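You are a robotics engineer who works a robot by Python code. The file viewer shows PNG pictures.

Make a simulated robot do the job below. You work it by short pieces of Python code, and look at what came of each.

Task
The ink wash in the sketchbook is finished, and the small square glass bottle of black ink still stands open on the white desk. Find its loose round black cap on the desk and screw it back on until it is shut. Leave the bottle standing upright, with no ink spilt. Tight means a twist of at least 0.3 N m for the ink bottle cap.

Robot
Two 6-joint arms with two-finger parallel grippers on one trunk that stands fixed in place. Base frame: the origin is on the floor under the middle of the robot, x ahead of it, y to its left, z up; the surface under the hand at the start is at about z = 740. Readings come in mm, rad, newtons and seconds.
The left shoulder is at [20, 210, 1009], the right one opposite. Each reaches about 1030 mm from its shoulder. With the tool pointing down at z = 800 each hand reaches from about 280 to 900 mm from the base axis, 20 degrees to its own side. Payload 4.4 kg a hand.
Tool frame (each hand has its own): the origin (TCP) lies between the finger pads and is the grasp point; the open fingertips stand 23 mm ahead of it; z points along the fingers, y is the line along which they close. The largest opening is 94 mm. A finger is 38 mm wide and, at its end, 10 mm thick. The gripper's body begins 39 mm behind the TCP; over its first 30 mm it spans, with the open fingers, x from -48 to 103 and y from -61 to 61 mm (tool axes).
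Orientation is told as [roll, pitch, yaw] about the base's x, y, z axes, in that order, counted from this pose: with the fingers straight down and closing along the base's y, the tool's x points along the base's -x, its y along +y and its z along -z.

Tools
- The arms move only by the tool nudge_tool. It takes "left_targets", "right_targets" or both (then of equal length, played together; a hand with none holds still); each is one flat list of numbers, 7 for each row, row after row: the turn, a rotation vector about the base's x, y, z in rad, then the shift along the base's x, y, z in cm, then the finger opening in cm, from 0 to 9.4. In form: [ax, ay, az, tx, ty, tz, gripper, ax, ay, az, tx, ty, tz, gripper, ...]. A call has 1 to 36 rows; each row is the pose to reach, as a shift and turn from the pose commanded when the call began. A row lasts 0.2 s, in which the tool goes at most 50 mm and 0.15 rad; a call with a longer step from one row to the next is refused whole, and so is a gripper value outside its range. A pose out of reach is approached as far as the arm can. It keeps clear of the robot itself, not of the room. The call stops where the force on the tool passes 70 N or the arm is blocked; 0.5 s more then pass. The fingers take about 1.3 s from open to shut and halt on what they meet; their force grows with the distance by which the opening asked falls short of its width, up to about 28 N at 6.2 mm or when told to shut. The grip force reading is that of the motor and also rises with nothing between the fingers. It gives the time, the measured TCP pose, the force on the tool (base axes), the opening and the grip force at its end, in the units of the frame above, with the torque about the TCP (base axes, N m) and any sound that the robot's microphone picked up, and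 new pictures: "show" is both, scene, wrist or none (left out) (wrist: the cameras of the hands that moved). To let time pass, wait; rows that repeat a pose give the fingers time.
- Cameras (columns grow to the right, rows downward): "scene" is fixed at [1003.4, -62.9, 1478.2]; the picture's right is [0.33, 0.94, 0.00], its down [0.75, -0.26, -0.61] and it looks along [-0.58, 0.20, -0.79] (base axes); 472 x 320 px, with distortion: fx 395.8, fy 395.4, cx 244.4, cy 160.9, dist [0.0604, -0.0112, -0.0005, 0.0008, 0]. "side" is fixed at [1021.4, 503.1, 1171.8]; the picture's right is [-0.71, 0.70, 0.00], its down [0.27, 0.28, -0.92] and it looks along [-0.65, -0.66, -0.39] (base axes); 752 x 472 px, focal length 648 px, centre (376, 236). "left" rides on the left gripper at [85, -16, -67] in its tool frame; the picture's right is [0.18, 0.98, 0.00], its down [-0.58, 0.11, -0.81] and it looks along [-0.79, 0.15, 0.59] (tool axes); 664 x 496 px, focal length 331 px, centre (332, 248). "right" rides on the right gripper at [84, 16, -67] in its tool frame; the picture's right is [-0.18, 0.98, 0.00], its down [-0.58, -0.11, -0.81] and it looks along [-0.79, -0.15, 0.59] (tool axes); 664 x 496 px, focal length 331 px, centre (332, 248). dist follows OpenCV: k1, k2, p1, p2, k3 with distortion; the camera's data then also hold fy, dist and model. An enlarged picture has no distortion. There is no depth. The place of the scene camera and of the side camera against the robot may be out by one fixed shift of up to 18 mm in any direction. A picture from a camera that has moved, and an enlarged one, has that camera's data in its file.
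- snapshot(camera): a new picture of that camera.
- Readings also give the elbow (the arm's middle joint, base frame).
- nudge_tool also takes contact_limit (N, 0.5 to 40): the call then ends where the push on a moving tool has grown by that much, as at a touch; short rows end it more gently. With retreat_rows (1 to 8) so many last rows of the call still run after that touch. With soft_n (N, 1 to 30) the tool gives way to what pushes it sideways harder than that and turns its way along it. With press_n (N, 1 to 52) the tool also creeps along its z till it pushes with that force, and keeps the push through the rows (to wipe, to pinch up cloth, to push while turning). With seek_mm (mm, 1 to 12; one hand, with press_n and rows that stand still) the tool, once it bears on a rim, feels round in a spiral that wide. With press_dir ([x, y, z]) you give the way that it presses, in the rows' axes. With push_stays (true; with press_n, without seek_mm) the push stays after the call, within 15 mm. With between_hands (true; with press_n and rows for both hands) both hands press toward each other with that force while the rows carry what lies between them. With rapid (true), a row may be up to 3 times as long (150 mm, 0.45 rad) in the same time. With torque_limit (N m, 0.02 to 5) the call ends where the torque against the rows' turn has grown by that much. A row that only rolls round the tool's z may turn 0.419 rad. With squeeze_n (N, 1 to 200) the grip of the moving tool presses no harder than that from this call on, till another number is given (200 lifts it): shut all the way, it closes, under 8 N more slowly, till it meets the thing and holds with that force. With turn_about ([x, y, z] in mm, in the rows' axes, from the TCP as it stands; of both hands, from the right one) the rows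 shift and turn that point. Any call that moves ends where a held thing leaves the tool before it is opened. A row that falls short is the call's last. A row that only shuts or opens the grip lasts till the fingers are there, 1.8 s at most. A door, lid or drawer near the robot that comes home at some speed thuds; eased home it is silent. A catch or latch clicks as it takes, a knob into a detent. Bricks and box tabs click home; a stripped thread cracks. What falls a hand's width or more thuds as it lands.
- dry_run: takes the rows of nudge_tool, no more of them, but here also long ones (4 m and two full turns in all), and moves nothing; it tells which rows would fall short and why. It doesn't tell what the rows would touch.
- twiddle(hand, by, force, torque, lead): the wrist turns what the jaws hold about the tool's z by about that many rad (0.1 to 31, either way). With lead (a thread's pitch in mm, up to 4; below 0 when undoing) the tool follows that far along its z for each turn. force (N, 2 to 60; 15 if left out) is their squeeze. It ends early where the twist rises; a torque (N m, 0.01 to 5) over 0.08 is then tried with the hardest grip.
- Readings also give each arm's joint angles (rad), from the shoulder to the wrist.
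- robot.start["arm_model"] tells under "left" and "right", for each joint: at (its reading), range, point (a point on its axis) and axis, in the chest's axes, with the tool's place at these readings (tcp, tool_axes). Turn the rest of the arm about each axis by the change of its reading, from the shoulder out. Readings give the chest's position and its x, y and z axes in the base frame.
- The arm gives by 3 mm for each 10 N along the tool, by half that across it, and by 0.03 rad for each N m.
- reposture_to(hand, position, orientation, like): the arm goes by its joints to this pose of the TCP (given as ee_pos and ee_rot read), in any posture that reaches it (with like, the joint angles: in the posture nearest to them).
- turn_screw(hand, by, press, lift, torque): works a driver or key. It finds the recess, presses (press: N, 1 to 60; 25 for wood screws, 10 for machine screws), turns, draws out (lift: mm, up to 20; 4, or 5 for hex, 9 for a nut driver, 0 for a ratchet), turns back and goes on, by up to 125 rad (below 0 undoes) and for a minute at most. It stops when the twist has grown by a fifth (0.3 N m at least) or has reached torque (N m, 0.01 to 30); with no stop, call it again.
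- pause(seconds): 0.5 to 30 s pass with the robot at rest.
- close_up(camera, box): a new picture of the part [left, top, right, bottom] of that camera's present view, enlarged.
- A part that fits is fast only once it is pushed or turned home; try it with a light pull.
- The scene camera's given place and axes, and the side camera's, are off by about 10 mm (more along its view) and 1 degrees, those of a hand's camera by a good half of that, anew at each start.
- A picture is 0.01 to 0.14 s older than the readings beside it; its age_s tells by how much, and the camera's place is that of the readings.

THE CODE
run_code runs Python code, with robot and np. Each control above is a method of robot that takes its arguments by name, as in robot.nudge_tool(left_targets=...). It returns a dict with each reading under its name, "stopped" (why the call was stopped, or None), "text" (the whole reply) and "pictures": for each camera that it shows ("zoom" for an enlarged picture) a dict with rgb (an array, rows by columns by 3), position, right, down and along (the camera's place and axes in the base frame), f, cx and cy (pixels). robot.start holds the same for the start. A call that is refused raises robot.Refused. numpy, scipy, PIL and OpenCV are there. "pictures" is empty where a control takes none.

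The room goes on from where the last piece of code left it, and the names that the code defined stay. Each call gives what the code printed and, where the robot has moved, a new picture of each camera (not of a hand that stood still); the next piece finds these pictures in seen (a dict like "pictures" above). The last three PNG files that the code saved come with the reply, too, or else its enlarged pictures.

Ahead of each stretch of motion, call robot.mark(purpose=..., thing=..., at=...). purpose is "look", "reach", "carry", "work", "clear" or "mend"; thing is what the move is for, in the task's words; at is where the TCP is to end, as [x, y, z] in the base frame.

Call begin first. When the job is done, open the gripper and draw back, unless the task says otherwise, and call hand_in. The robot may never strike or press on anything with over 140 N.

Request:
begin()

```text
The code runs in /workdir/runs/start0.
time_s: 0.0
left_ee_pos: [564.4, 288.0, 1063.0]
left_ee_rot: [-0.003, 0.001, 0.001]
left_wrist_force: [0.5, -0.4, 0.3]
left_ft_torque: [0.0, 0.0, 0.0]
left_finger_gap: 93.9
left_finger_force: 0.0
left_joint angles: [-0.129, 0.372, 0.0, 1.876, -0.419, 0.983, 0.379]
left_elbow: [225.6, 330.6, 1417.1]
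right_ee_pos: [665.8, -263.3, 968.5]
right_ee_rot: [0.0, 0.0, -0.001]
right_wrist_force: [0.1, 0.3, -0.1]
right_ft_torque: [0.04, -0.02, 0.01]
right_finger_gap: 93.9
right_finger_force: 0.1
right_joint angles: [-0.096, 0.663, 0.0, 1.646, -0.445, 0.918, 0.384]
right_elbow: [338.3, -297.6, 1343.7]
chest position: [-1.1, 0.0, 1009.4]
chest axes: [[1.0, 0.0, 0.0], [0.0, 1.0, 0.0], [0.0, 0.0, 1.0]]
at 0 s; pictures: scene, right, left, side
```

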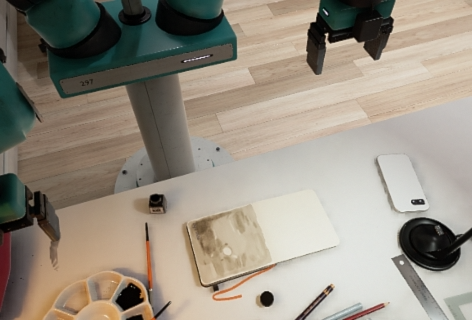

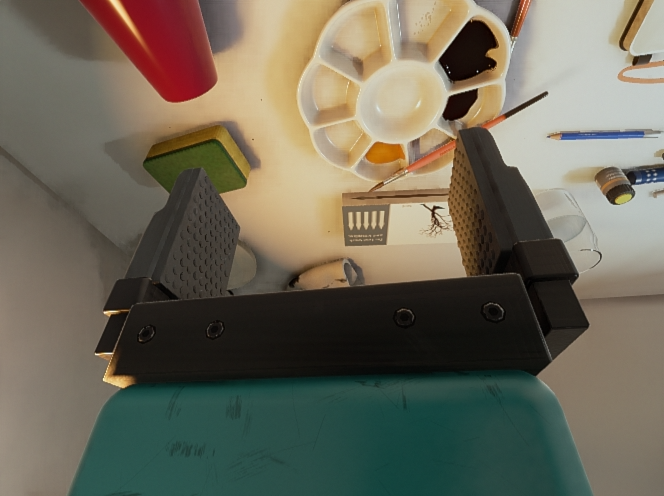

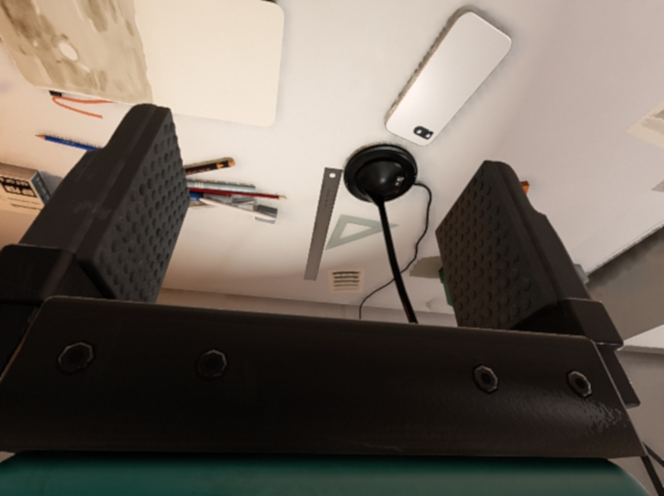

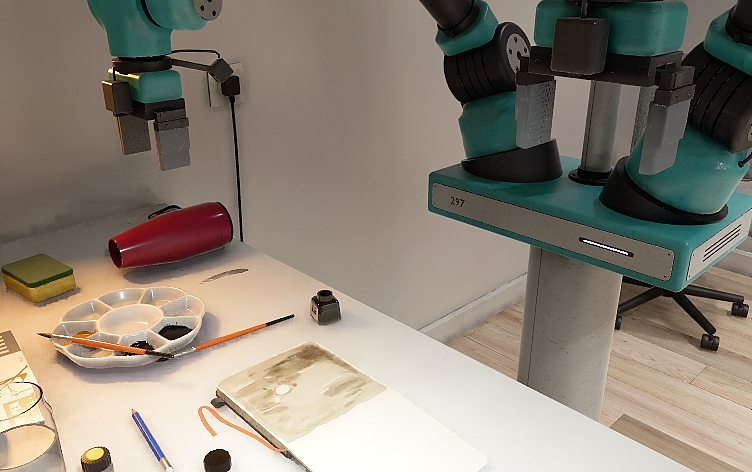

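```python
import numpy as np, json
from PIL import Image
s=robot.start
print(s.keys())
print(json.dumps(s['arm_model'],default=lambda o:np.array(o).tolist()))
for k,v in s['pictures'].items(): print(k,{a:b for a,b in v.items() if a!='rgb'})
Z={}
def zoom(cam,box,name):
    r=robot.close_up(camera=cam,box=box); p=r['pictures']['zoom']; Z[name]=p
    Image.fromarray(p['rgb']).save(name+'.png'); print(name,p['rgb'].shape,{a:b for a,b in p.items() if a!='rgb'}); return p
zoom('scene',[130,180,186,228],'sb')
zoom('side',[290,275,362,335],'db')
zoom('scene',[240,276,296,320],'sc')
```

```text
dict_keys(['stopped', 'text', 'time_s', 'left_ee_pos', 'left_ee_rot', 'left_wrist_force', 'left_ft_torque', 'left_finger_gap', 'left_finger_force', 'left_joint angles', 'left_elbow', 'right_ee_pos', 'right_ee_rot', 'right_wrist_force', 'right_ft_torque', 'right_finger_gap', 'right_finger_force', 'right_joint angles', 'right_elbow', 'chest position', 'chest axes', 'pictures', 'arm_model'])
{"left": {"at": [-0.12985, 0.37141, 0.0, 1.87588, -0.4187, 0.98332, 0.37909], "range": [[-2.25147, 2.25147], [-1.46608, 2.05949], [0.0, 0.0], [0.03491, 2.56563], [-2.86234, 2.86234], [-2.00713, 2.00713], [-3.00197, 3.00197]], "point": [[20.0, 148.4, -167.7], [20.0, 209.6, 0.0], [70.5, 248.2, 125.0], [226.2, 328.6, 404.5], [343.3, 299.8, 370.1], [564.2, 287.4, 230.6], [564.2, 287.3, 160.6]], "axis": [[0.0, 0.3429, 0.9394], [0.1294, 0.9315, -0.34], [0.0, 0.0, 0.0], [0.1294, 0.9315, -0.34], [-0.7732, 0.3095, 0.5535], [0.3707, 0.9288, -0.0015], [-0.0002, 0.0017, 1.0]], "slides": [false, false, false, false, false, false, false], "tcp": [564.3, 287.1, 53.6], "tool_axes": [[-1.0, 0.0006, -0.0003], [0.0006, 1.0, -0.0017], [0.0002, -0.0017, -1.0]]}, "right": {"at": [-0.09669, 0.6627, 0.0, 1.64619, -0.44419, 0.91769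, 0.3845], "range": [[-2.25147, 2.25147], [-1.46608, 2.05949], [0.0, 0.0], [0.03491, 2.56563], [-2.86234, 2.86234], [-2.00713, 2.00713], [-3.00197, 3.00197]], "point": [[20.0, -148.4, -167.7], [20.0, -209.6, 0.0], [105.9, -239.7, 106.7], [338.6, -298.3, 333.2], [453.3, -270.9, 290.5], [665.2, -261.4, 137.5], [665.2, -261.4, 67.5]], "axis": [[0.0, 0.3429, -0.9394], [-0.0966, 0.935, 0.3413], [0.0, 0.0, 0.0], [-0.0966, 0.935, 0.3413], [0.7362, 0.2979, -0.6077], [-0.3751, 0.927, 0.0], [-0.0001, 0.0, -1.0]], "slides": [false, false, false, false, false, false, false], "tcp": [665.2, -261.4, -39.5], "tool_axes": [[-1.0, 0.0, 0.0001], [0.0, 1.0, 0.0], [-0.0001, 0.0, -1.0]]}}
scene {'position': array([1003.4,  -62.9, 1478.2]), 'right': array([0.33 , 0.944, 0.   ]), 'down': array([ 0.7465, -0.2609, -0.6121]), 'along': array([-0.5778,  0.202 , -0.7908]), 'f': 395.8, 'cx': 244.4, 'cy': 160.9, 'fy': 395.4, 'dist': array([ 0.0604, -0.0112, -0.0005,  0.0008,  0.    ]), 'model': 'radial', 'age_s': 0.105}
right {'position': array([ 580.9, -245.2, 1035.4]), 'right': array([ 1.838e-01,  9.829e-01, -5.000e-04]), 'down': array([ 0.5816, -0.1084,  0.8062]), 'along': array([ 0.7924, -0.1486, -0.5916]), 'f': 331.4, 'cx': 332.0, 'cy': 248.0, 'age_s': 0.113}
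left {'position': array([ 478. ,  271.3, 1131.2]), 'right': array([-0.1824,  0.9832, -0.0015]), 'down': array([0.582 , 0.1091, 0.8059]), 'along': array([ 0.7926,  0.1461, -0.5921]), 'f': 331.4, 'cx': 332.0, 'cy': 248.0, 'age_s': 0.103}
side {'position': array([1021.4,  503.1, 1171.8]), 'right': array([-0.7109,  0.7033,  0.    ]), 'down': array([ 0.2731,  0.2761, -0.9215]), 'along': array([-0.648 , -0.6551, -0.3884]), 'f': 648.4, 'cx': 376.0, 'cy': 236.0, 'age_s': 0.122}
sb (319, 472, 3) {'position': array([1003.4,  -62.9, 1478.2]), 'right': array([0.33 , 0.944, 0.   ]), 'down': array([ 0.7465, -0.2609, -0.6121]), 'along': array([-0.5778,  0.202 , -0.7908]), 'f': 2631.0, 'cx': 808.0, 'cy': -126.8, 'age_s': 0.105}
db (472, 752, 3) {'position': array([1021.4,  503.1, 1171.8]), 'right': array([-0.7109,  0.7033,  0.    ]), 'down': array([ 0.2731,  0.2761, -0.9215]), 'along': array([-0.648 , -0.6551, -0.3884]), 'f': 5100.8, 'cx': 769.3, 'cy': -306.8, 'age_s': 0.122}
sc (319, 472, 3) {'position': array([1003.4,  -62.9, 1478.2]), 'right': array([0.33 , 0.944, 0.   ]), 'down': array([ 0.7465, -0.2609, -0.6121]), 'along': array([-0.5778,  0.202 , -0.7908]), 'f': 2912.8, 'cx': 63.5, 'cy': -842.9, 'age_s': 0.105}
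at 0 s; pictures: sb.png, db.png, sc.png
```

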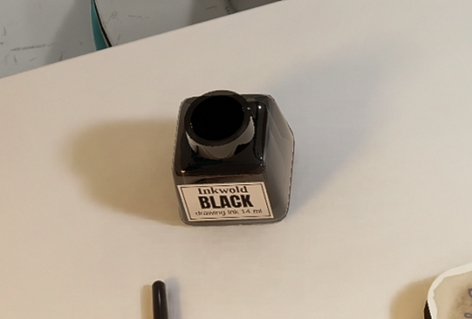

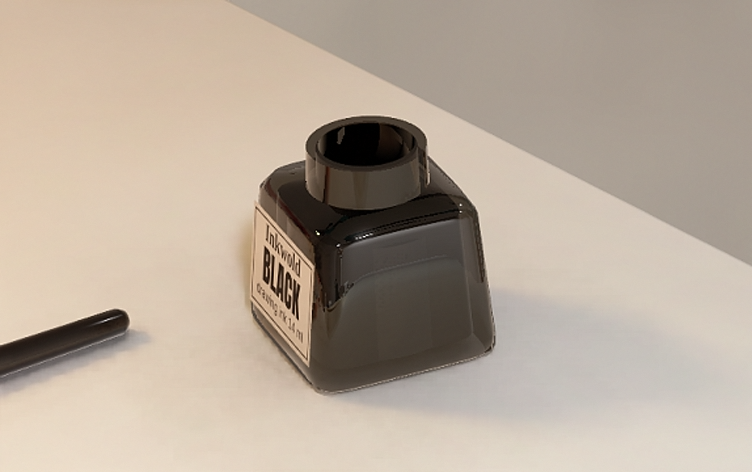

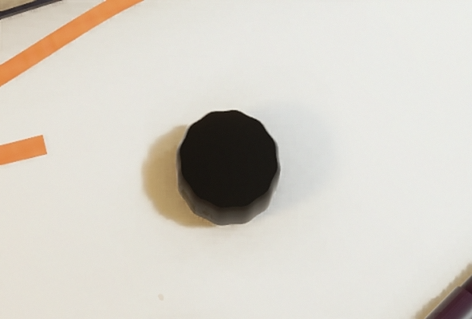

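```python
zoom('side',[186,432,250,472],'dc')
zoom('scene',[0,140,266,320],'s1')
zoom('scene',[206,140,472,320],'s2')
def ray(p,u,v):
    d=p['along']+p['right']*(u-p['cx'])/p['f']+p['down']*(v-p['cy'])/p['f']
    return np.array(p['position'],float),d/np.linalg.norm(d)
def onz(p,u,v,z):
    o,d=ray(p,u,v); return o+d*(z-o[2])/d[2]
def tri(*rs):
    A=np.zeros((3,3));b=np.zeros(3)
    for o,d in rs:
        M=np.eye(3)-np.outer(d,d);A+=M;b+=M@o
    x=np.linalg.solve(A,b)
    return x,[np.linalg.norm(np.cross(x-o,d)) for o,d in rs]
def proj(p,X):
    d=np.array(X,float)-p['position']; z=d@p['along']
    return np.stack([p['cx']+p['f']*(d@p['right'])/z,p['cy']+p['f']*(d@p['down'])/z],-1)
np.set_printoptions(precision=2,suppress=True)
print('neck',tri(ray(Z['sb'],217,117),ray(Z['db'],367,143)))
for uv in [(320,394),(497,350),(250,313)]: print(onz(Z['db'],*uv,740))
for uv in [(182,226),(287,223),(295,140)]: print(onz(Z['sb'],*uv,740))
print('cap',onz(Z['sc'],229,159,754))
```

```text
dc (472, 752, 3) {'position': array([1021.4,  503.1, 1171.8]), 'right': array([-0.7109,  0.7033,  0.    ]), 'down': array([ 0.2731,  0.2761, -0.9215]), 'along': array([-0.648 , -0.6551, -0.3884]), 'f': 7618.8, 'cx': 2232.5, 'cy': -2301.0, 'age_s': 0.122}
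s1 (319, 472, 3) {'position': array([1003.4,  -62.9, 1478.2]), 'right': array([0.33 , 0.944, 0.   ]), 'down': array([ 0.7465, -0.2609, -0.6121]), 'along': array([-0.5778,  0.202 , -0.7908]), 'f': 706.0, 'cx': 430.0, 'cy': 37.2, 'age_s': 0.105}
s2 (319, 472, 3) {'position': array([1003.4,  -62.9, 1478.2]), 'right': array([0.33 , 0.944, 0.   ]), 'down': array([ 0.7465, -0.2609, -0.6121]), 'along': array([-0.5778,  0.202 , -0.7908]), 'f': 706.0, 'cx': 71.1, 'cy': 37.2, 'age_s': 0.105}
neck (array([521.04, -93.43, 765.7 ]), [np.float64(6.50550348421772), np.float64(6.505503484217791)])
[562.05 -66.3  740.  ]
[531.84 -56.47 740.  ]
[553.3  -95.06 740.  ]
[ 533.   -111.61  740.  ]
[543.05 -79.51 740.  ]
[513.12 -70.28 740.  ]
cap [784.78  57.08 754.  ]
at 0 s; pictures: dc.png, s1.png, s2.png
```

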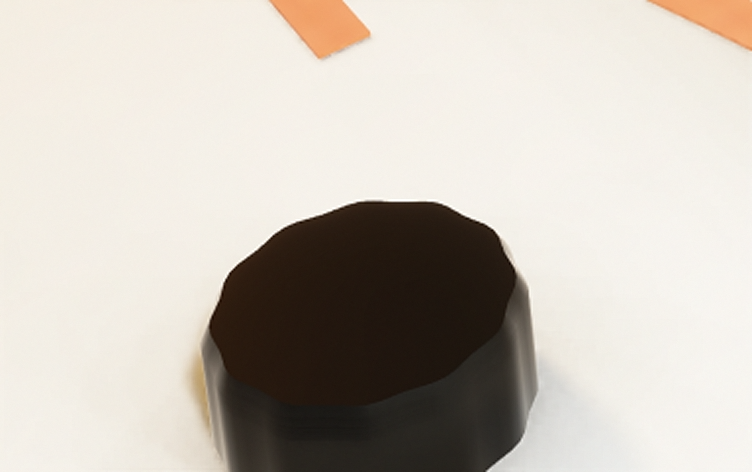

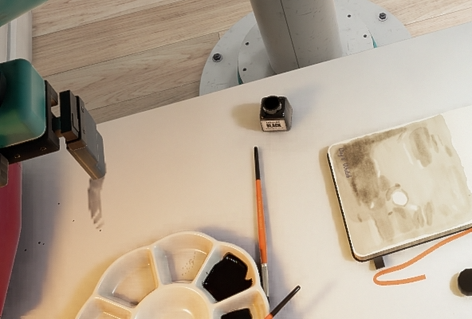

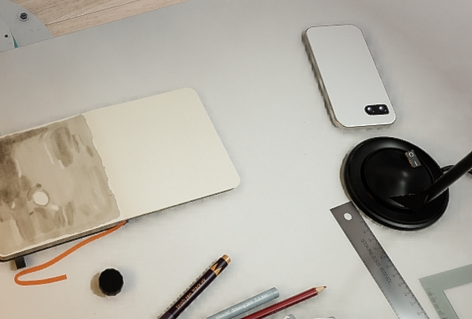

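```python
zoom('side',[70,60,240,180],'dr')
zoom('side',[490,10,740,190],'dl')
zoom('scene',[290,0,410,82],'sl')
```

```text
dr (472, 752, 3) {'position': array([1021.4,  503.1, 1171.8]), 'right': array([-0.71,  0.7 ,  0.  ]), 'down': array([ 0.27,  0.28, -0.92]), 'along': array([-0.65, -0.66, -0.39]), 'f': 2550.4, 'cx': 1245.3, 'cy': 692.3, 'age_s': 0.122}
dl (472, 752, 3) {'position': array([1021.4,  503.1, 1171.8]), 'right': array([-0.71,  0.7 ,  0.  ]), 'down': array([ 0.27,  0.28, -0.92]), 'along': array([-0.65, -0.66, -0.39]), 'f': 1700.3, 'cx': -234.0, 'cy': 592.6, 'age_s': 0.122}
sl (319, 472, 3) {'position': array([1003.4,  -62.9, 1478.2]), 'right': array([0.33, 0.94, 0.  ]), 'down': array([ 0.75, -0.26, -0.61]), 'along': array([-0.58,  0.2 , -0.79]), 'f': 1551.2, 'cx': -172.6, 'cy': 624.3, 'age_s': 0.105}
at 0 s; pictures: dr.png, dl.png, sl.png
```

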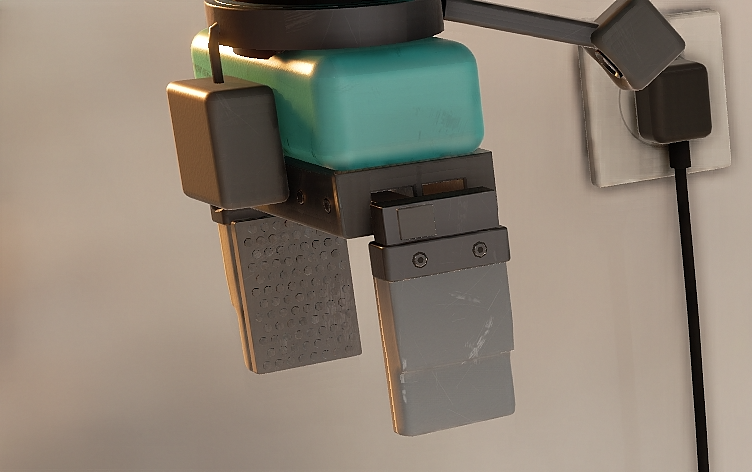

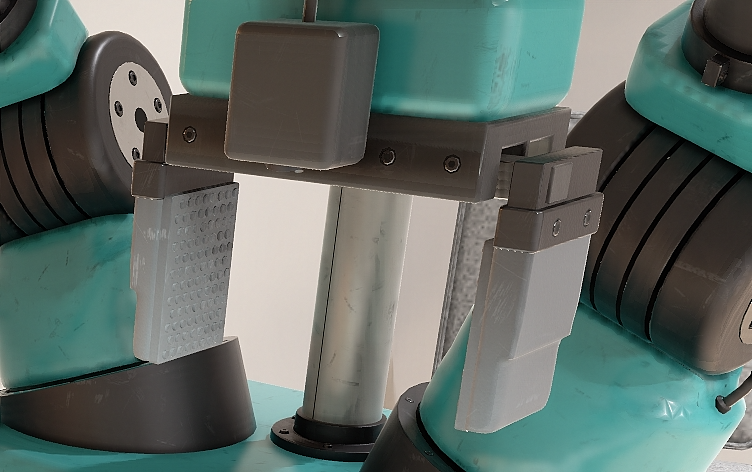

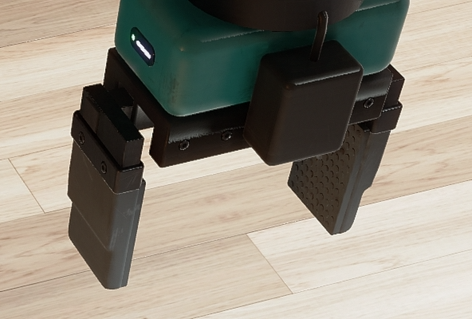

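```python
from scipy.spatial.transform import Rotation as Rot
from scipy.optimize import least_squares
R0=np.diag([-1.,1,-1])
def toolR(rpy): return Rot.from_euler('xyz',rpy).as_matrix()@R0
AM=s['arm_model']; CH=np.array(s['chest position'])
def fk(h,q,pts=False):
    m=AM[h];R=np.eye(3);t=np.zeros(3);P=[]
    for i in range(7):
        a=np.array(m['axis'][i]);p=np.array(m['point'][i]);P.append(R@p+t+CH)
        if np.linalg.norm(a)<.5: continue
        Ri=Rot.from_rotvec(a/np.linalg.norm(a)*(q[i]-m['at'][i])).as_matrix()
        t=R@(p-Ri@p)+t;R=R@Ri
    o=(R@np.array(m['tcp'])+t+CH,R@np.array(m['tool_axes']).T)
    return o+(np.array(P),) if pts else o
def ik(h,pos,Rt,q0=None):
    q0=np.array(AM[h]['at'] if q0 is None else q0,float)
    def f(q):
        p,R=fk(h,q);return np.r_[(p-pos)/200,Rot.from_matrix(R@Rt.T).as_rotvec(),q[2]]
    r=least_squares(f,q0);return r.x,r.cost
for pos in ([790,57,768],[530,-85,800]):
    for yaw in (0,1,1.9): print(pos,yaw,ik('left',np.array(pos),toolR([0,0,yaw])))
zoom('left',[0,0,240,180],'l1')
zoom('left',[220,90,460,270],'l2')
zoom('right',[444,50,664,215],'r1')
```

```text
[790, 57, 768] 0 (array([-0.24,  1.29,  0.  ,  1.04, -0.42,  0.94,  0.51]), np.float64(5.366962597691179e-30))
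[790, 57, 768] 1 (array([-0.24,  1.29, -0.  ,  1.04, -0.42,  0.94,  1.51]), np.float64(3.253802864338068e-30))
[790, 57, 768] 1.9 (array([-0.24,  1.29,  0.  ,  1.04, -0.42,  0.94,  2.41]), np.float64(6.547113402933492e-18))
[530, -85, 800] 0 (array([-0.58,  1.01,  0.  ,  1.93, -0.66,  0.49,  1.21]), np.float64(5.583829739286407e-29))
[530, -85, 800] 1 (array([-0.58,  1.01,  0.  ,  1.93, -0.66,  0.49,  2.21]), np.float64(1.6320490091477176e-28))
[530, -85, 800] 1.9 (array([-0.58,  1.01, -0.  ,  1.93, -0.66,  0.49,  3.11]), np.float64(6.229935291287772e-19))
l1 (496, 664, 3) {'position': array([ 478. ,  271.3, 1131.2]), 'right': array([-0.18,  0.98, -0.  ]), 'down': array([0.58, 0.11, 0.81]), 'along': array([ 0.79,  0.15, -0.59]), 'f': 913.3, 'cx': 914.8, 'cy': 683.4, 'age_s': 0.103}
l2 (496, 664, 3) {'position': array([ 478. ,  271.3, 1131.2]), 'right': array([-0.18,  0.98, -0.  ]), 'down': array([0.58, 0.11, 0.81]), 'along': array([ 0.79,  0.15, -0.59]), 'f': 913.3, 'cx': 310.0, 'cy': 435.4, 'age_s': 0.103}
r1 (496, 664, 3) {'position': array([ 580.9, -245.2, 1035.4]), 'right': array([ 0.18,  0.98, -0.  ]), 'down': array([ 0.58, -0.11,  0.81]), 'along': array([ 0.79, -0.15, -0.59]), 'f': 996.3, 'cx': -334.0, 'cy': 595.2, 'age_s': 0.113}
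at 0 s; pictures: l1.png, l2.png, r1.png
```

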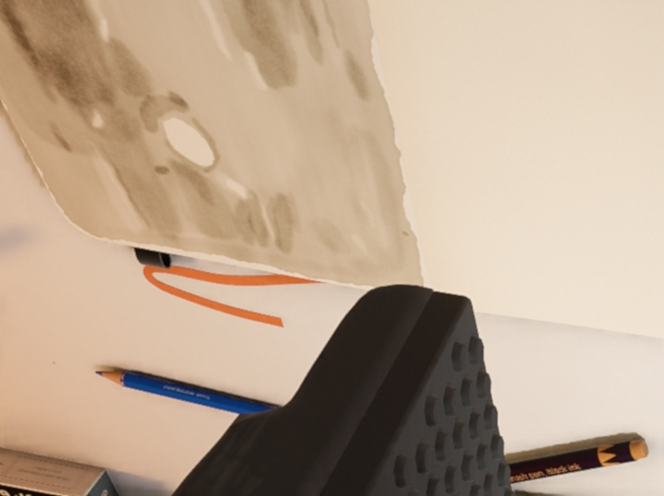

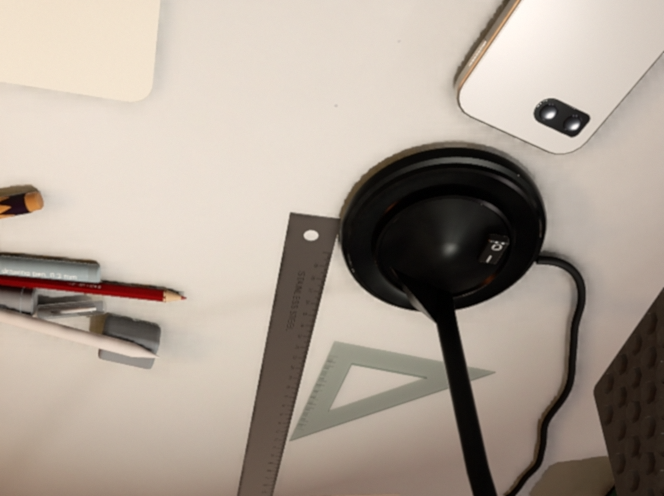

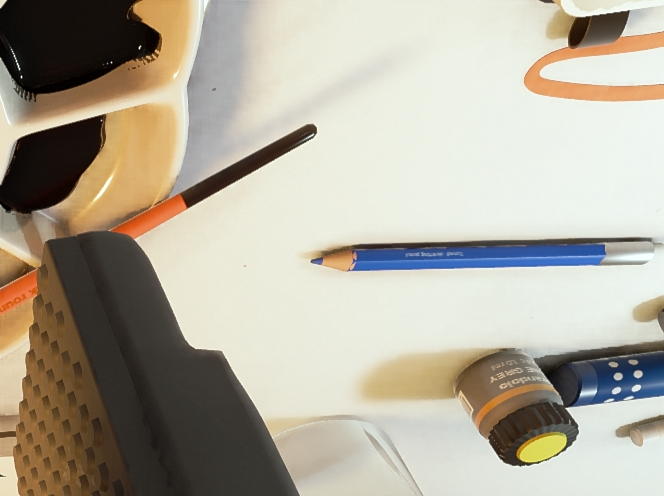

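```python
zoom('side',[60,330,310,472],'d1')
zoom('scene',[140,215,296,320],'s3')
zoom('scene',[300,190,472,320],'s4')
```

```text
d1 (472, 752, 3) {'position': array([1021.4,  503.1, 1171.8]), 'right': array([-0.71,  0.7 ,  0.  ]), 'down': array([ 0.27,  0.28, -0.92]), 'along': array([-0.65, -0.66, -0.39]), 'f': 1950.4, 'cx': 950.5, 'cy': -237.9, 'age_s': 0.122}
s3 (319, 472, 3) {'position': array([1003.4,  -62.9, 1478.2]), 'right': array([0.33, 0.94, 0.  ]), 'down': array([ 0.75, -0.26, -0.61]), 'along': array([-0.58,  0.2 , -0.79]), 'f': 1202.0, 'cx': 315.5, 'cy': -162.3, 'age_s': 0.105}
s4 (319, 472, 3) {'position': array([1003.4,  -62.9, 1478.2]), 'right': array([0.33, 0.94, 0.  ]), 'down': array([ 0.75, -0.26, -0.61]), 'along': array([-0.58,  0.2 , -0.79]), 'f': 978.3, 'cx': -107.9, 'cy': -71.0, 'age_s': 0.105}
at 0 s; pictures: d1.png, s3.png, s4.png
```

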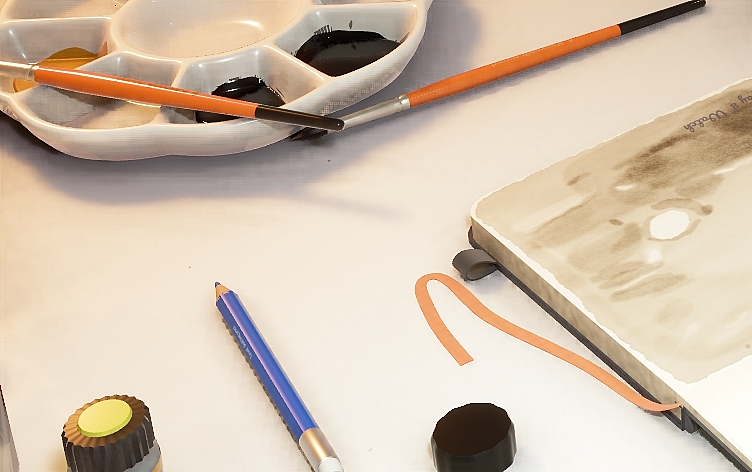

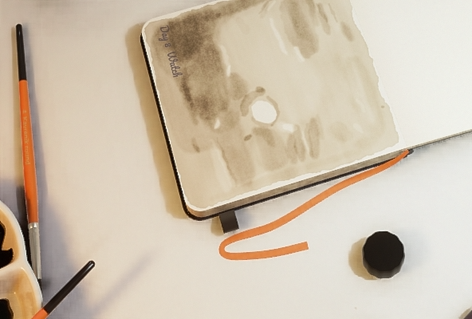

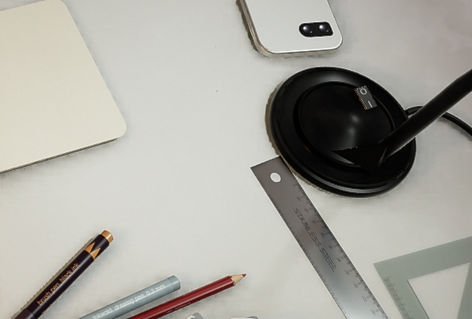

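```python
CAM={'sb':'scene','sc':'scene','s1':'scene','s2':'scene','s3':'scene','s4':'scene','sl':'scene','db':'side','dc':'side','d1':'side','dl':'side','dr':'side','l1':'left','l2':'left','r1':'right'}
OBS={
'neck':[('sb',217,117),('db',367,143)],
'cap':[('sc',229,159),('dc',363,302)],
'moon':[('l1',189,141.5),('d1',669.5,224.5),('s3',264,111.5)],
'rib1':[('l1',283,327),('d1',461,365.5),('s3',308.5,249),('sc',47,154),('dc',322,59)],
'rib2':[('l1',280,317),('d1',473,360),('sc',44,135),('dc',371,37)],
'bluetip':[('l1',95,372),('r1',311,261.5),('d1',216,282)],
'speck':[('l1',54,362.5),('r1',245,266),('d1',190,267)],
'brush2':[('r1',313,130),('d1',340,125),('s3',92,263.5)],
'yellow':[('r1',541,447),('d1',105,415)],
'hole':[('l2',311,235.5),('s4',275.5,177.5)],
'rulc':[('l2',290,212.5),('s4',250.5,167.5)],
'redtip':[('l2',187,297.5),('s4',246,274)],
'tri':[('l2',334.5,341.5),('s4',373.5,263.5)],
'phcam':[('l2',561.5,117.5),('s4',316,29.5)],
'brush1':[('sb',159,286),('db',120,320)],
}
ONDESK=['rib1','rib2','speck','hole','rulc']
def tp(r,h,x): return np.array(r[h+'_ee_pos'])+toolR(r[h+'_ee_rot'])@np.array(x,float)
KN=[('dl',160,363,s,'left',-1,-1),('dl',222,343,s,'left',1,-1),('dr',257,373,s,'right',-1,-1),('dr',360,354,s,'right',1,-1),
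('sl',288,184,s,'left',1,1),('sl',331,235,s,'left',-1,1),('l1',470,298,s,'left',1,-1),('r1',47,240,s,'right',1,1)]
names=['scene','side','left','right']
E={n:np.zeros(6) for n in names}
def corr(p,e):
    B=np.array([p['right'],p['down'],p['along']]).T
    B2=B@Rot.from_rotvec(e[3:]).as_matrix()
    q=dict(p);q['position']=np.array(p['position'])+B@e[:3];q['right'],q['down'],q['along']=B2.T;return q
def C(n): return corr(Z[n],E[CAM[n]])
def ba(verbose=True):
    global E,PT,DZ
    ks=list(OBS)
    x0=np.r_[np.concatenate([E[n] for n in names]),740,19,23,np.concatenate([tri(*[ray(C(n),u,v) for n,u,v in OBS[k]])[0] for k in ks])]
    def f(x,show=False):
        e={n:x[6*i:6*i+6] for i,n in enumerate(names)};r=[]
        for n in names:
            k=1 if n in('scene','side') else .55
            r+=list(e[n][:3]/(8*k))+list(e[n][3:]/(0.012*k))
        r+=[(x[24]-740)/4,(x[25]-19)/.7,(x[26]-23)/.7]
        cs={n:corr(Z[n],e[CAM[n]]) for n in CAM}
        for i,k in enumerate(ks):
            X=x[27+3*i:30+3*i]
            for n,u,v in OBS[k]:
                d=proj(cs[n],X)-[u,v];sg=max(1.,Z[n]['f']/1500);r+=list(d/sg)
                if show and np.abs(d/sg).max()>1.2: print('  res',k,n,d)
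            if k in ONDESK: r.append((X[2]-x[24]-.4)/.5)
        for n,u,v,rd,h,sx,sy in KN:
            d=proj(cs[n],tp(rd,h,[sx*x[25],sy*rd[h+'_finger_gap']/2,x[26]]))-[u,v];r+=list(d/(3 if CAM[n] in('scene','side') else 8))
            if show: print('  kn',n,d)
        return np.array(r)
    o=least_squares(f,x0,x_scale='jac');x=o.x
    E={n:x[6*i:6*i+6] for i,n in enumerate(names)};DZ=x[24]
    PT={k:x[27+3*i:30+3*i] for i,k in enumerate(ks)}
    sd=np.sqrt(np.diag(np.linalg.inv(o.jac.T@o.jac)))
    if verbose:
        f(x,True);print('cost',o.cost,'desk',x[24:27],sd[24])
        for n in names: print(n,E[n][:3],np.degrees(E[n][3:]))
        for i,k in enumerate(ks): print(k,PT[k],sd[27+3*i:30+3*i])
ba()
```

```text
kn dl [-0.17  0.55]
  kn dl [ 2.16 -1.31]
  kn dr [-0.05  1.41]
  kn dr [ 0.04 -0.62]
  kn sl [-0.1   0.73]
  kn sl [1.3  1.46]
  kn l1 [ 0.66 -0.15]
  kn r1 [0.02 2.79]
cost 16.673349231404696 desk [738.55  18.67  22.94] 1.4074922099277984
scene [15.44  8.57  8.8 ] [-0.57  0.47  0.24]
side [  6.25  -0.63 -25.08] [-0.11 -0.25  0.21]
left [2.91 2.18 9.38] [-0.07  0.3   0.03]
right [-0.27  0.84 -5.44] [ 0.05 -0.    0.03]
neck [545.02 -72.28 774.65] [1.46 1.55 1.82]
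cap [802.73  71.62 749.92] [1.28 1.16 1.53]
moon [695.3   32.07 751.2 ] [1.1  1.09 1.33]
rib1 [783.22  31.38 738.94] [1.2  1.17 1.4 ]
rib2 [778.5   31.82 738.81] [1.2  1.17 1.4 ]
bluetip [823.42 -64.41 742.79] [1.2  1.54 1.48]
speck [824.33 -84.32 739.02] [1.21 1.54 1.43]
brush2 [757.75 -91.87 765.44] [1.1  1.33 1.24]
yellow [892.75  21.37 780.  ] [1.24 2.03 1.8 ]
hole [822.44 340.8  738.98] [1.69 1.25 1.48]
rulc [808.67 326.7  738.99] [1.63 1.2  1.48]
redtip [880.13 277.03 742.14] [1.66 1.19 1.82]
tri [904.79 371.5  739.45] [1.91 1.43 1.96]
phcam [721.22 443.47 747.29] [1.7  1.7  1.91]
brush1 [ 576.23 -103.16  740.31] [1.47 1.69 1.9 ]
at 0 s; pictures: none, as the robot has not moved
```

```python
CMD={h:[np.array(s[h+'_ee_pos'],float),toolR([0,0,0]),9.4] for h in('left','right')}
def ease(t): return t*t*(3-2*t)
def mkrows(h,pos,R=None,g=None,n=10,via=None):
    p0,Rc,g0=CMD[h];pos=np.array(pos,float);R=Rc if R is None else R;g=g0 if g is None else g
    rv=Rot.from_matrix(R@Rc.T).as_rotvec();rows=[]
    for i in range(1,n+1):
        t=ease(i/n)
        P=[p0]+[np.array(v,float) for v in (via or [])]+[pos]
        while len(P)>1: P=[a*(1-t)+b*t for a,b in zip(P[:-1],P[1:])]
        rows.append(np.r_[rv*t,(P[0]-p0)/10,g0+(g-g0)*t])
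    return np.array(rows),[pos,R,g]
def fl(rows): return [float(x) for x in np.array(rows).ravel()]
def rep(r,hs=('left',)):
    print('t',r['time_s'],'stopped',r['stopped'])
    for h in hs: print(h,*[(k,r[h+'_'+k]) for k in('ee_pos','ee_rot','wrist_force','ft_torque','finger_gap','finger_force','joint angles')])
def move(h,pos,R=None,g=None,n=10,via=None,**kw):
    global last
    rows,c=mkrows(h,pos,R,g,n,via)
    last=robot.nudge_tool(**{h+'_targets':fl(rows)},**kw);CMD[h]=c;rep(last,(h,));return last
tgt=[803,72,795]
rows,_=mkrows('left',tgt,toolR([0,0,1.05]),5.0,16,via=[[795,80,950]])
print(robot.dry_run(left_targets=fl(rows))['text'])
robot.mark(purpose='reach',thing='ink bottle cap',at=tgt)
r1=move('left',tgt,toolR([0,0,1.05]),5.0,16,via=[[795,80,950]])
```

```text
every row is in reach
t 3.7 stopped None
left ('ee_pos', [804.7, 72.1, 794.3]) ('ee_rot', [-0.002, 0.001, 1.049]) ('wrist_force', [0.1, -0.2, -0.4]) ('ft_torque', [-0.04, 0.01, 0.0]) ('finger_gap', 50.3) ('finger_force', 0.2) ('joint angles', [-0.23, 1.274, 0.0, 0.979, -0.407, 1.007, 1.52])
at 4 s; pictures: scene, left, side
```

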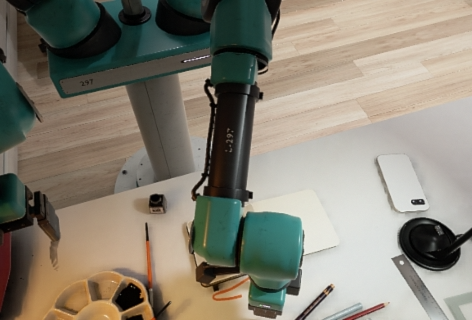

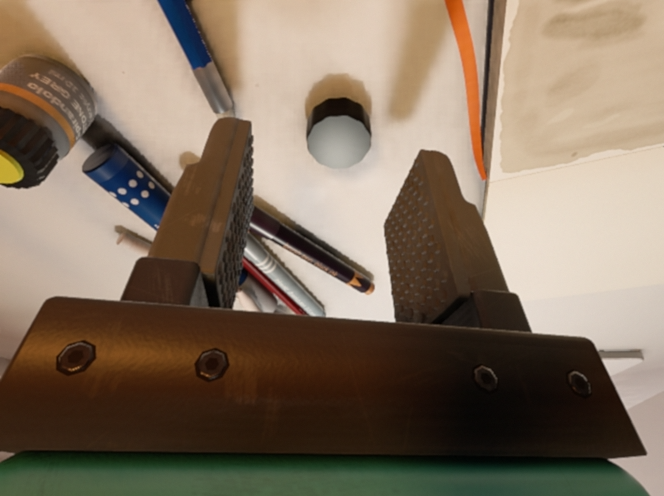

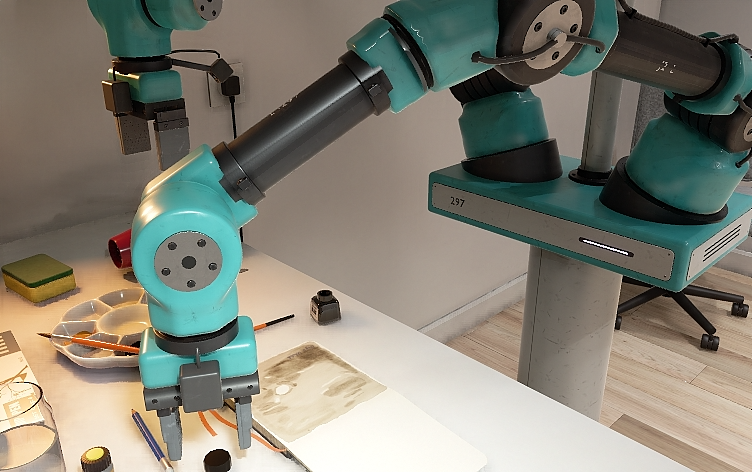

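```python
def zc(cam,box,name): CAM[name]=cam; return zoom(cam,box,name)
zc('left',[230,80,450,245],'l3')
zc('side',[145,392,271,472],'d2')
zc('left',[280,88,400,178],'l4')
```

```text
l3 (496, 664, 3) {'position': array([774.1,  -9.8, 862. ]), 'right': array([-0.94,  0.33, -0.  ]), 'down': array([0.19, 0.56, 0.81]), 'along': array([ 0.27,  0.76, -0.59]), 'f': 996.3, 'cx': 308.0, 'cy': 505.0, 'age_s': 0.11}
d2 (472, 752, 3) {'position': array([1021.4,  503.1, 1171.8]), 'right': array([-0.71,  0.7 ,  0.  ]), 'down': array([ 0.27,  0.28, -0.92]), 'along': array([-0.65, -0.66, -0.39]), 'f': 3825.6, 'cx': 1367.2, 'cy': -920.4, 'age_s': 0.096}
l4 (496, 664, 3) {'position': array([774.1,  -9.8, 862. ]), 'right': array([-0.94,  0.33, -0.  ]), 'down': array([0.19, 0.56, 0.81]), 'along': array([ 0.27,  0.76, -0.59]), 'f': 1826.6, 'cx': 287.9, 'cy': 881.8, 'age_s': 0.11}
at 4 s; pictures: l3.png, d2.png, l4.png
```

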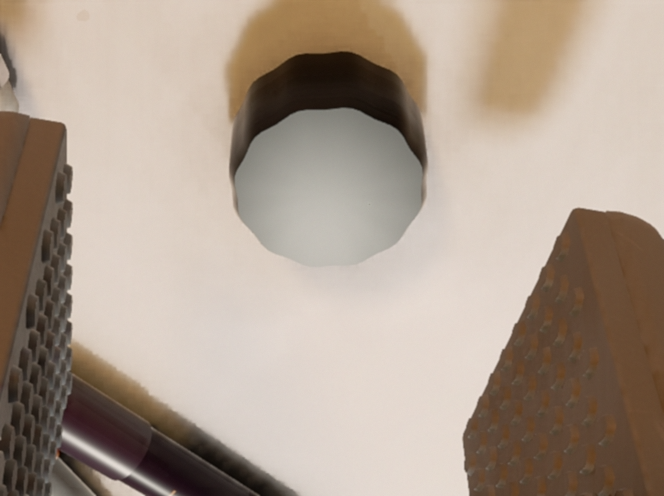

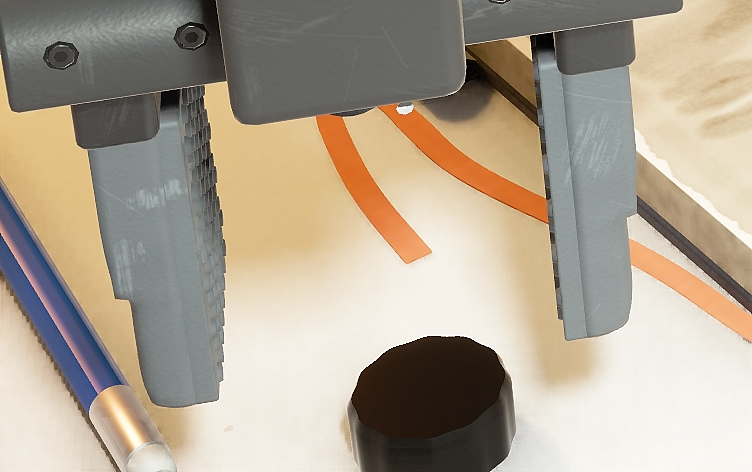

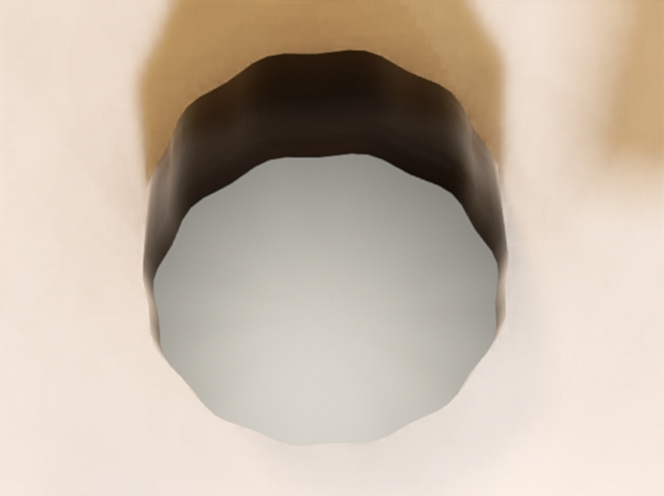

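```python
import cv2
print(fk('left',r1['left_joint angles'])[0], fk('left',s['left_joint angles'])[0])
for rd in (s,r1):
    p=rd['pictures']['left'];R=toolR(rd['left_ee_rot']);print(R.T@(p['position']-np.array(rd['left_ee_pos'])))
def fitcirc(P):
    A=np.c_[2*P[:,:2],np.ones(len(P))];b=(P[:,:2]**2).sum(1);x=np.linalg.lstsq(A,b,rcond=None)[0]
    r=np.sqrt(x[2]+x[0]**2+x[1]**2);return x[:2],r,np.std(np.linalg.norm(P[:,:2]-x[:2],axis=1))
top=[(271,159),(363,154),(451,192),(497,263),(496,339),(450,404),(378,441),(291,443),(213,413),(163,353),(154,281),(191,208)]
bot=[(277,54),(360,51),(437,87),(203,99)]
P=np.array([onz(C('l4'),u,v,750) for u,v in top]);c,r,e=fitcirc(P);print(c,r,e,np.degrees(np.arctan2(*(P[:,:2]-c).T[::-1]))%30)
uv=proj(C('l4'),[*c,750]);print(uv)
OBS['cap'].append(('l4',*uv))
KN+=[('l3',66,124,r1,'left',1,-1),('l3',573,208,r1,'left',1,1),('l3',465,434,r1,'left',-1,1),('d2',218,401,r1,'left',-1,-1),('d2',565,340,r1,'left',-1,1)]
OBS['rib1'].append(('d2',406,264));OBS['rib2'].append(('d2',431,253))
OBS['sp2']=[('l3',83,16),('d2',229,428.5),('sc',161,297)]; ONDESK.append('sp2')
ba()
```

```text
[803.63  71.54 795.01] [ 563.24  287.43 1062.53]
[ 86.48 -16.82 -68.06]
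Traceback (most recent call last):
  File "code9", line 5, in <module>
    p=rd['pictures']['left'];R=toolR(rd['left_ee_rot']);print(R.T@(p['position']-np.array(rd['left_ee_pos'])))
      ~~~~~~~~~~~~~~^^^^^^^^
KeyError: 'left'
at 4 s; pictures: none, as the robot has not moved
```

```python
p=Z['l3'];R=toolR(r1['left_ee_rot']);print(R.T@(p['position']-np.array(r1['left_ee_pos'])))
def fitcirc(P):
    A=np.c_[2*P[:,:2],np.ones(len(P))];b=(P[:,:2]**2).sum(1);x=np.linalg.lstsq(A,b,rcond=None)[0]
    r=np.sqrt(x[2]+x[0]**2+x[1]**2);return x[:2],r,np.std(np.linalg.norm(P[:,:2]-x[:2],axis=1))
top=[(271,159),(363,154),(451,192),(497,263),(496,339),(450,404),(378,441),(291,443),(213,413),(163,353),(154,281),(191,208)]
bot=[(277,54),(360,51),(437,87),(203,99)]
P=np.array([onz(C('l4'),u,v,750) for u,v in top]);c,r,e=fitcirc(P);print(c,r,e,np.degrees(np.arctan2(*(P[:,:2]-c).T[::-1]))%30)
uv=proj(C('l4'),[*c,750]);print(uv)
OBS['cap'].append(('l4',*uv))
KN+=[('l3',66,124,r1,'left',1,-1),('l3',573,208,r1,'left',1,1),('l3',465,434,r1,'left',-1,1),('d2',218,401,r1,'left',-1,-1),('d2',565,340,r1,'left',-1,1)]
OBS['rib1'].append(('d2',406,264));OBS['rib2'].append(('d2',431,253))
OBS['sp2']=[('l3',83,16),('d2',229,428.5),('sc',161,297)]; ONDESK.append('sp2')
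ba()
```

```text
[ 86.32 -14.43 -67.58]
[797.68  76.18] 12.297215809279791 0.05679558713871939 [29.36  1.18  0.35 29.59 29.79 29.39  0.09 29.03 28.41 28.25 29.7  29.76]
[327.28 310.39]
  kn dl [0.9  0.06]
  kn dl [ 3.7  -0.95]
  kn dr [-1.11  0.76]
  kn dr [-0.51 -0.41]
  kn sl [-0.38 -1.98]
  kn sl [ 1.2  -1.09]
  kn l1 [25.65  4.79]
  kn r1 [-5.28  2.94]
  kn l3 [ 0.23 -1.78]
  kn l3 [-3.67 -0.58]
  kn l3 [-9.92  4.63]
  kn d2 [ 2.06 -1.16]
  kn d2 [-6.28  2.93]
cost 34.063073338614664 desk [739.83  18.67  22.87] 0.8924610652974292
scene [23.44  9.41 13.79] [-0.43 -0.04  0.29]
side [  7.51   3.26 -22.21] [ 0.27 -0.32 -0.09]
left [-1.33  0.77 11.65] [-0.01  0.64  0.03]
right [-1.12  1.38 -5.65] [0.19 0.6  0.07]
neck [545.38 -70.4  777.41] [1.19 1.16 1.42]
cap [800.57  73.52 750.79] [0.31 0.39 0.85]
moon [694.42  33.97 753.21] [0.5  0.59 0.96]
rib1 [781.47  33.42 740.23] [0.4  0.51 0.9 ]
rib2 [776.8   33.84 740.11] [0.41 0.53 0.91]
bluetip [821.77 -61.03 744.01] [0.5  0.71 0.98]
speck [822.8  -80.86 740.18] [0.53 0.71 0.94]
brush2 [756.43 -89.14 766.53] [0.53 0.65 0.95]
yellow [891.01  25.55 781.4 ] [0.52 1.08 1.14]
hole [819.62 339.16 740.37] [1.08 0.75 1.  ]
rulc [806.03 325.16 740.39] [1.03 0.72 1.  ]
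redtip [876.79 276.39 743.62] [0.96 0.71 1.36]
tri [900.91 369.82 740.98] [1.19 0.9  1.48]
phcam [719.11 440.13 749.09] [1.23 1.11 1.62]
brush1 [ 576.14 -101.17  743.02] [1.15 1.26 1.5 ]
sp2 [822.76  48.16 740.12] [0.32 0.38 0.87]
at 4 s; pictures: none, as the robot has not moved
```

```python
RD={'s':s,'r1':r1}
POSE={'l1':'s','l2':'s','r1':'s','l3':'r1','l4':'r1'}
KN=[(n,u,v,'s' if rd is s else 'r1',h,a,b) for n,u,v,rd,h,a,b in KN]
MNT={}
for h,t in(('left',[85,-16,-67]),('right',[84,16,-67])):
    p=s['pictures'][h];R=toolR(s[h+'_ee_rot']);B=R.T@np.array([p['right'],p['down'],p['along']]).T
    U,_,V=np.linalg.svd(B);MNT[h]=(np.array(t,float),U@V)
PE={}
def tpose(k,h,pe=None):
    d=(PE if pe is None else pe).get((k,h),np.zeros(6));rd=RD[k]
    return np.array(rd[h+'_ee_pos'])+d[:3],Rot.from_rotvec(d[3:]).as_matrix()@toolR(rd[h+'_ee_rot'])
def C(n,e=None,pe=None):
    e=E if e is None else e;h=CAM[n];p=Z[n]
    if h in MNT:
        t,R=tpose(POSE[n],h,pe);p=dict(p);p['position']=t+R@MNT[h][0];p['right'],p['down'],p['along']=(R@MNT[h][1]).T
    return corr(p,e[h])
def ba(verbose=True):
    global E,PT,DZ,PE,FG
    ks=list(OBS);pk=sorted({(POSE[n],CAM[n]) for n in POSE}|{(k[3],k[4]) for k in KN});o0=28+6*len(pk)
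    used={n for k in ks for n,_,_ in OBS[k]}|{k[0] for k in KN}
    x0=np.r_[np.concatenate([E[n] for n in names]),740,19,23,.3,np.zeros(6*len(pk)),np.concatenate([tri(*[ray(C(n),u,v) for n,u,v in OBS[k]])[0] for k in ks])]
    def f(x,show=False):
        e={n:x[6*i:6*i+6] for i,n in enumerate(names)};r=[]
        pe={k:x[28+6*i:34+6*i] for i,k in enumerate(pk)}
        for n in names:
            k=1 if n in('scene','side') else .45
            r+=list(e[n][:3]/(np.array([12,12,20])*k))+list(e[n][3:]/(0.015*k))
        for k in pk: r+=list(pe[k][:3]/.6)+list(pe[k][3:]/.002)
        r+=[(x[24]-740)/4,(x[25]-19)/.5,(x[26]-23)/.4,(x[27]-.3)/.6]
        cs={n:C(n,e,pe) for n in used}
        for i,k in enumerate(ks):
            X=x[o0+3*i:o0+3+3*i]
            for n,u,v in OBS[k]:
                d=proj(cs[n],X)-[u,v];sg=max(.8,Z[n]['f']/2000);r+=list(d/sg)
                if show and np.abs(d/sg).max()>1.2: print('  res',k,n,d)
            if k in ONDESK: r.append((X[2]-x[24]-.3)/.4)
        for n,u,v,k,h,sx,sy in KN:
            t,R=tpose(k,h,pe)
            d=proj(cs[n],t+R@[sx*x[25],sy*(RD[k][h+'_finger_gap']/2+x[27]),x[26]])-[u,v];r+=list(d/2.5)
            if show and np.abs(d).max()>2: print('  kn',n,d)
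        return np.array(r)
    o=least_squares(f,x0,x_scale='jac');x=o.x
    E={n:x[6*i:6*i+6] for i,n in enumerate(names)};DZ=x[24];FG=x[25:28]
    PE={k:x[28+6*i:34+6*i] for i,k in enumerate(pk)}
    PT={k:x[o0+3*i:o0+3+3*i] for i,k in enumerate(ks)}
    sd=np.sqrt(np.diag(np.linalg.inv(o.jac.T@o.jac)))
    if verbose:
        f(x,True);print('cost',o.cost,'desk',x[24:28],sd[24])
        for n in names: print(n,E[n][:3],np.degrees(E[n][3:]))
        for k in pk: print(k,PE[k][:3],PE[k][3:]*1000)
        for i,k in enumerate(ks):
            if k in('neck','cap'): print(k,PT[k],sd[o0+3*i:o0+3+3*i])
ba()
t,R=tpose('r1','left');print('cap in tool',R.T@(PT['cap']-t))
P=np.array([onz(C('l4'),u,v,PT['cap'][2]) for u,v in top]);print(fitcirc(P))
for z in(738,739,740): print(z,np.linalg.norm(np.array([onz(C('l4'),u,v,z) for u,v in bot])[:,:2]-PT['cap'][:2],axis=1))
for uv in [(143,262),(507,255)]:
    o,d=ray(C('l4'),*uv);n=np.array([-d[1],d[0]]);print('radius',abs((PT['cap'][:2]-o[:2])@n/np.linalg.norm(n)))
```

```text
cost 11.096702108517766 desk [739.65  18.45  23.     0.68] 0.7682398959769079
scene [23.85  9.47 11.79] [-0.42 -0.09  0.31]
side [  6.88   2.39 -23.  ] [ 0.2  -0.28 -0.05]
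left [0.67 1.46 9.24] [ 0.06  0.41 -0.04]
right [ 0.46  1.74 -9.71] [ 0.07  0.27 -0.12]
('r1', 'left') [ 0.24 -0.22  0.01] [-0.   -0.    0.19]
('s', 'left') [ 0.02 -0.   -0.02] [0.32 0.18 0.58]
('s', 'right') [-0.3   0.14  0.04] [0.09 0.13 0.37]
neck [544.87 -71.17 776.73] [1.11 1.11 1.25]
cap [801.15  73.17 750.78] [0.56 0.55 0.74]
cap in tool [ 0.72  4.02 43.52]
(array([801.14,  73.18]), np.float64(12.032797535310038), np.float64(0.06317805614272382))
738 [11.8  11.71 11.73 11.75]
739 [12.34 12.25 12.12 12.13]
740 [12.87 12.8  12.52 12.52]
radius 12.837277931237608
radius 12.606154361591493
at 4 s; pictures: none, as the robot has not moved
```

```python
tgt=CMD['left'][0]+[-3.7,1.3,-28.9]
robot.mark(purpose='reach',thing='ink bottle cap',at=[801.2,73.2,765.4])
r2=move('left',tgt,toolR([0,0,1.302]),3.8,6);RD['r2']=r2
def zh(cam,box,name,k):
    CAM[name]=cam
    if cam in MNT: POSE[name]=k
    p=robot.close_up(camera=cam,box=box)['pictures']['zoom'];Z[name]=p;Image.fromarray(p['rgb']).save(name+'.png');return p
zh('left',[230,100,450,265],'l5','r2');zh('side',[145,392,271,472],'d3','r2')
print(proj(C('l5'),PT['cap']))
```

```text
t 5.4 stopped None
left ('ee_pos', [799.0, 72.7, 765.0]) ('ee_rot', [0.0, 0.0, 1.303]) ('wrist_force', [-0.8, -0.8, -1.2]) ('ft_torque', [-0.01, -0.01, 0.0]) ('finger_gap', 38.4) ('finger_force', 0.0) ('joint angles', [-0.216, 1.3, 0.0, 1.002, -0.421, 0.962, 1.784])
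[277.56 304.29]
at 5 s; pictures: scene, left, side, l5.png, d3.png
```

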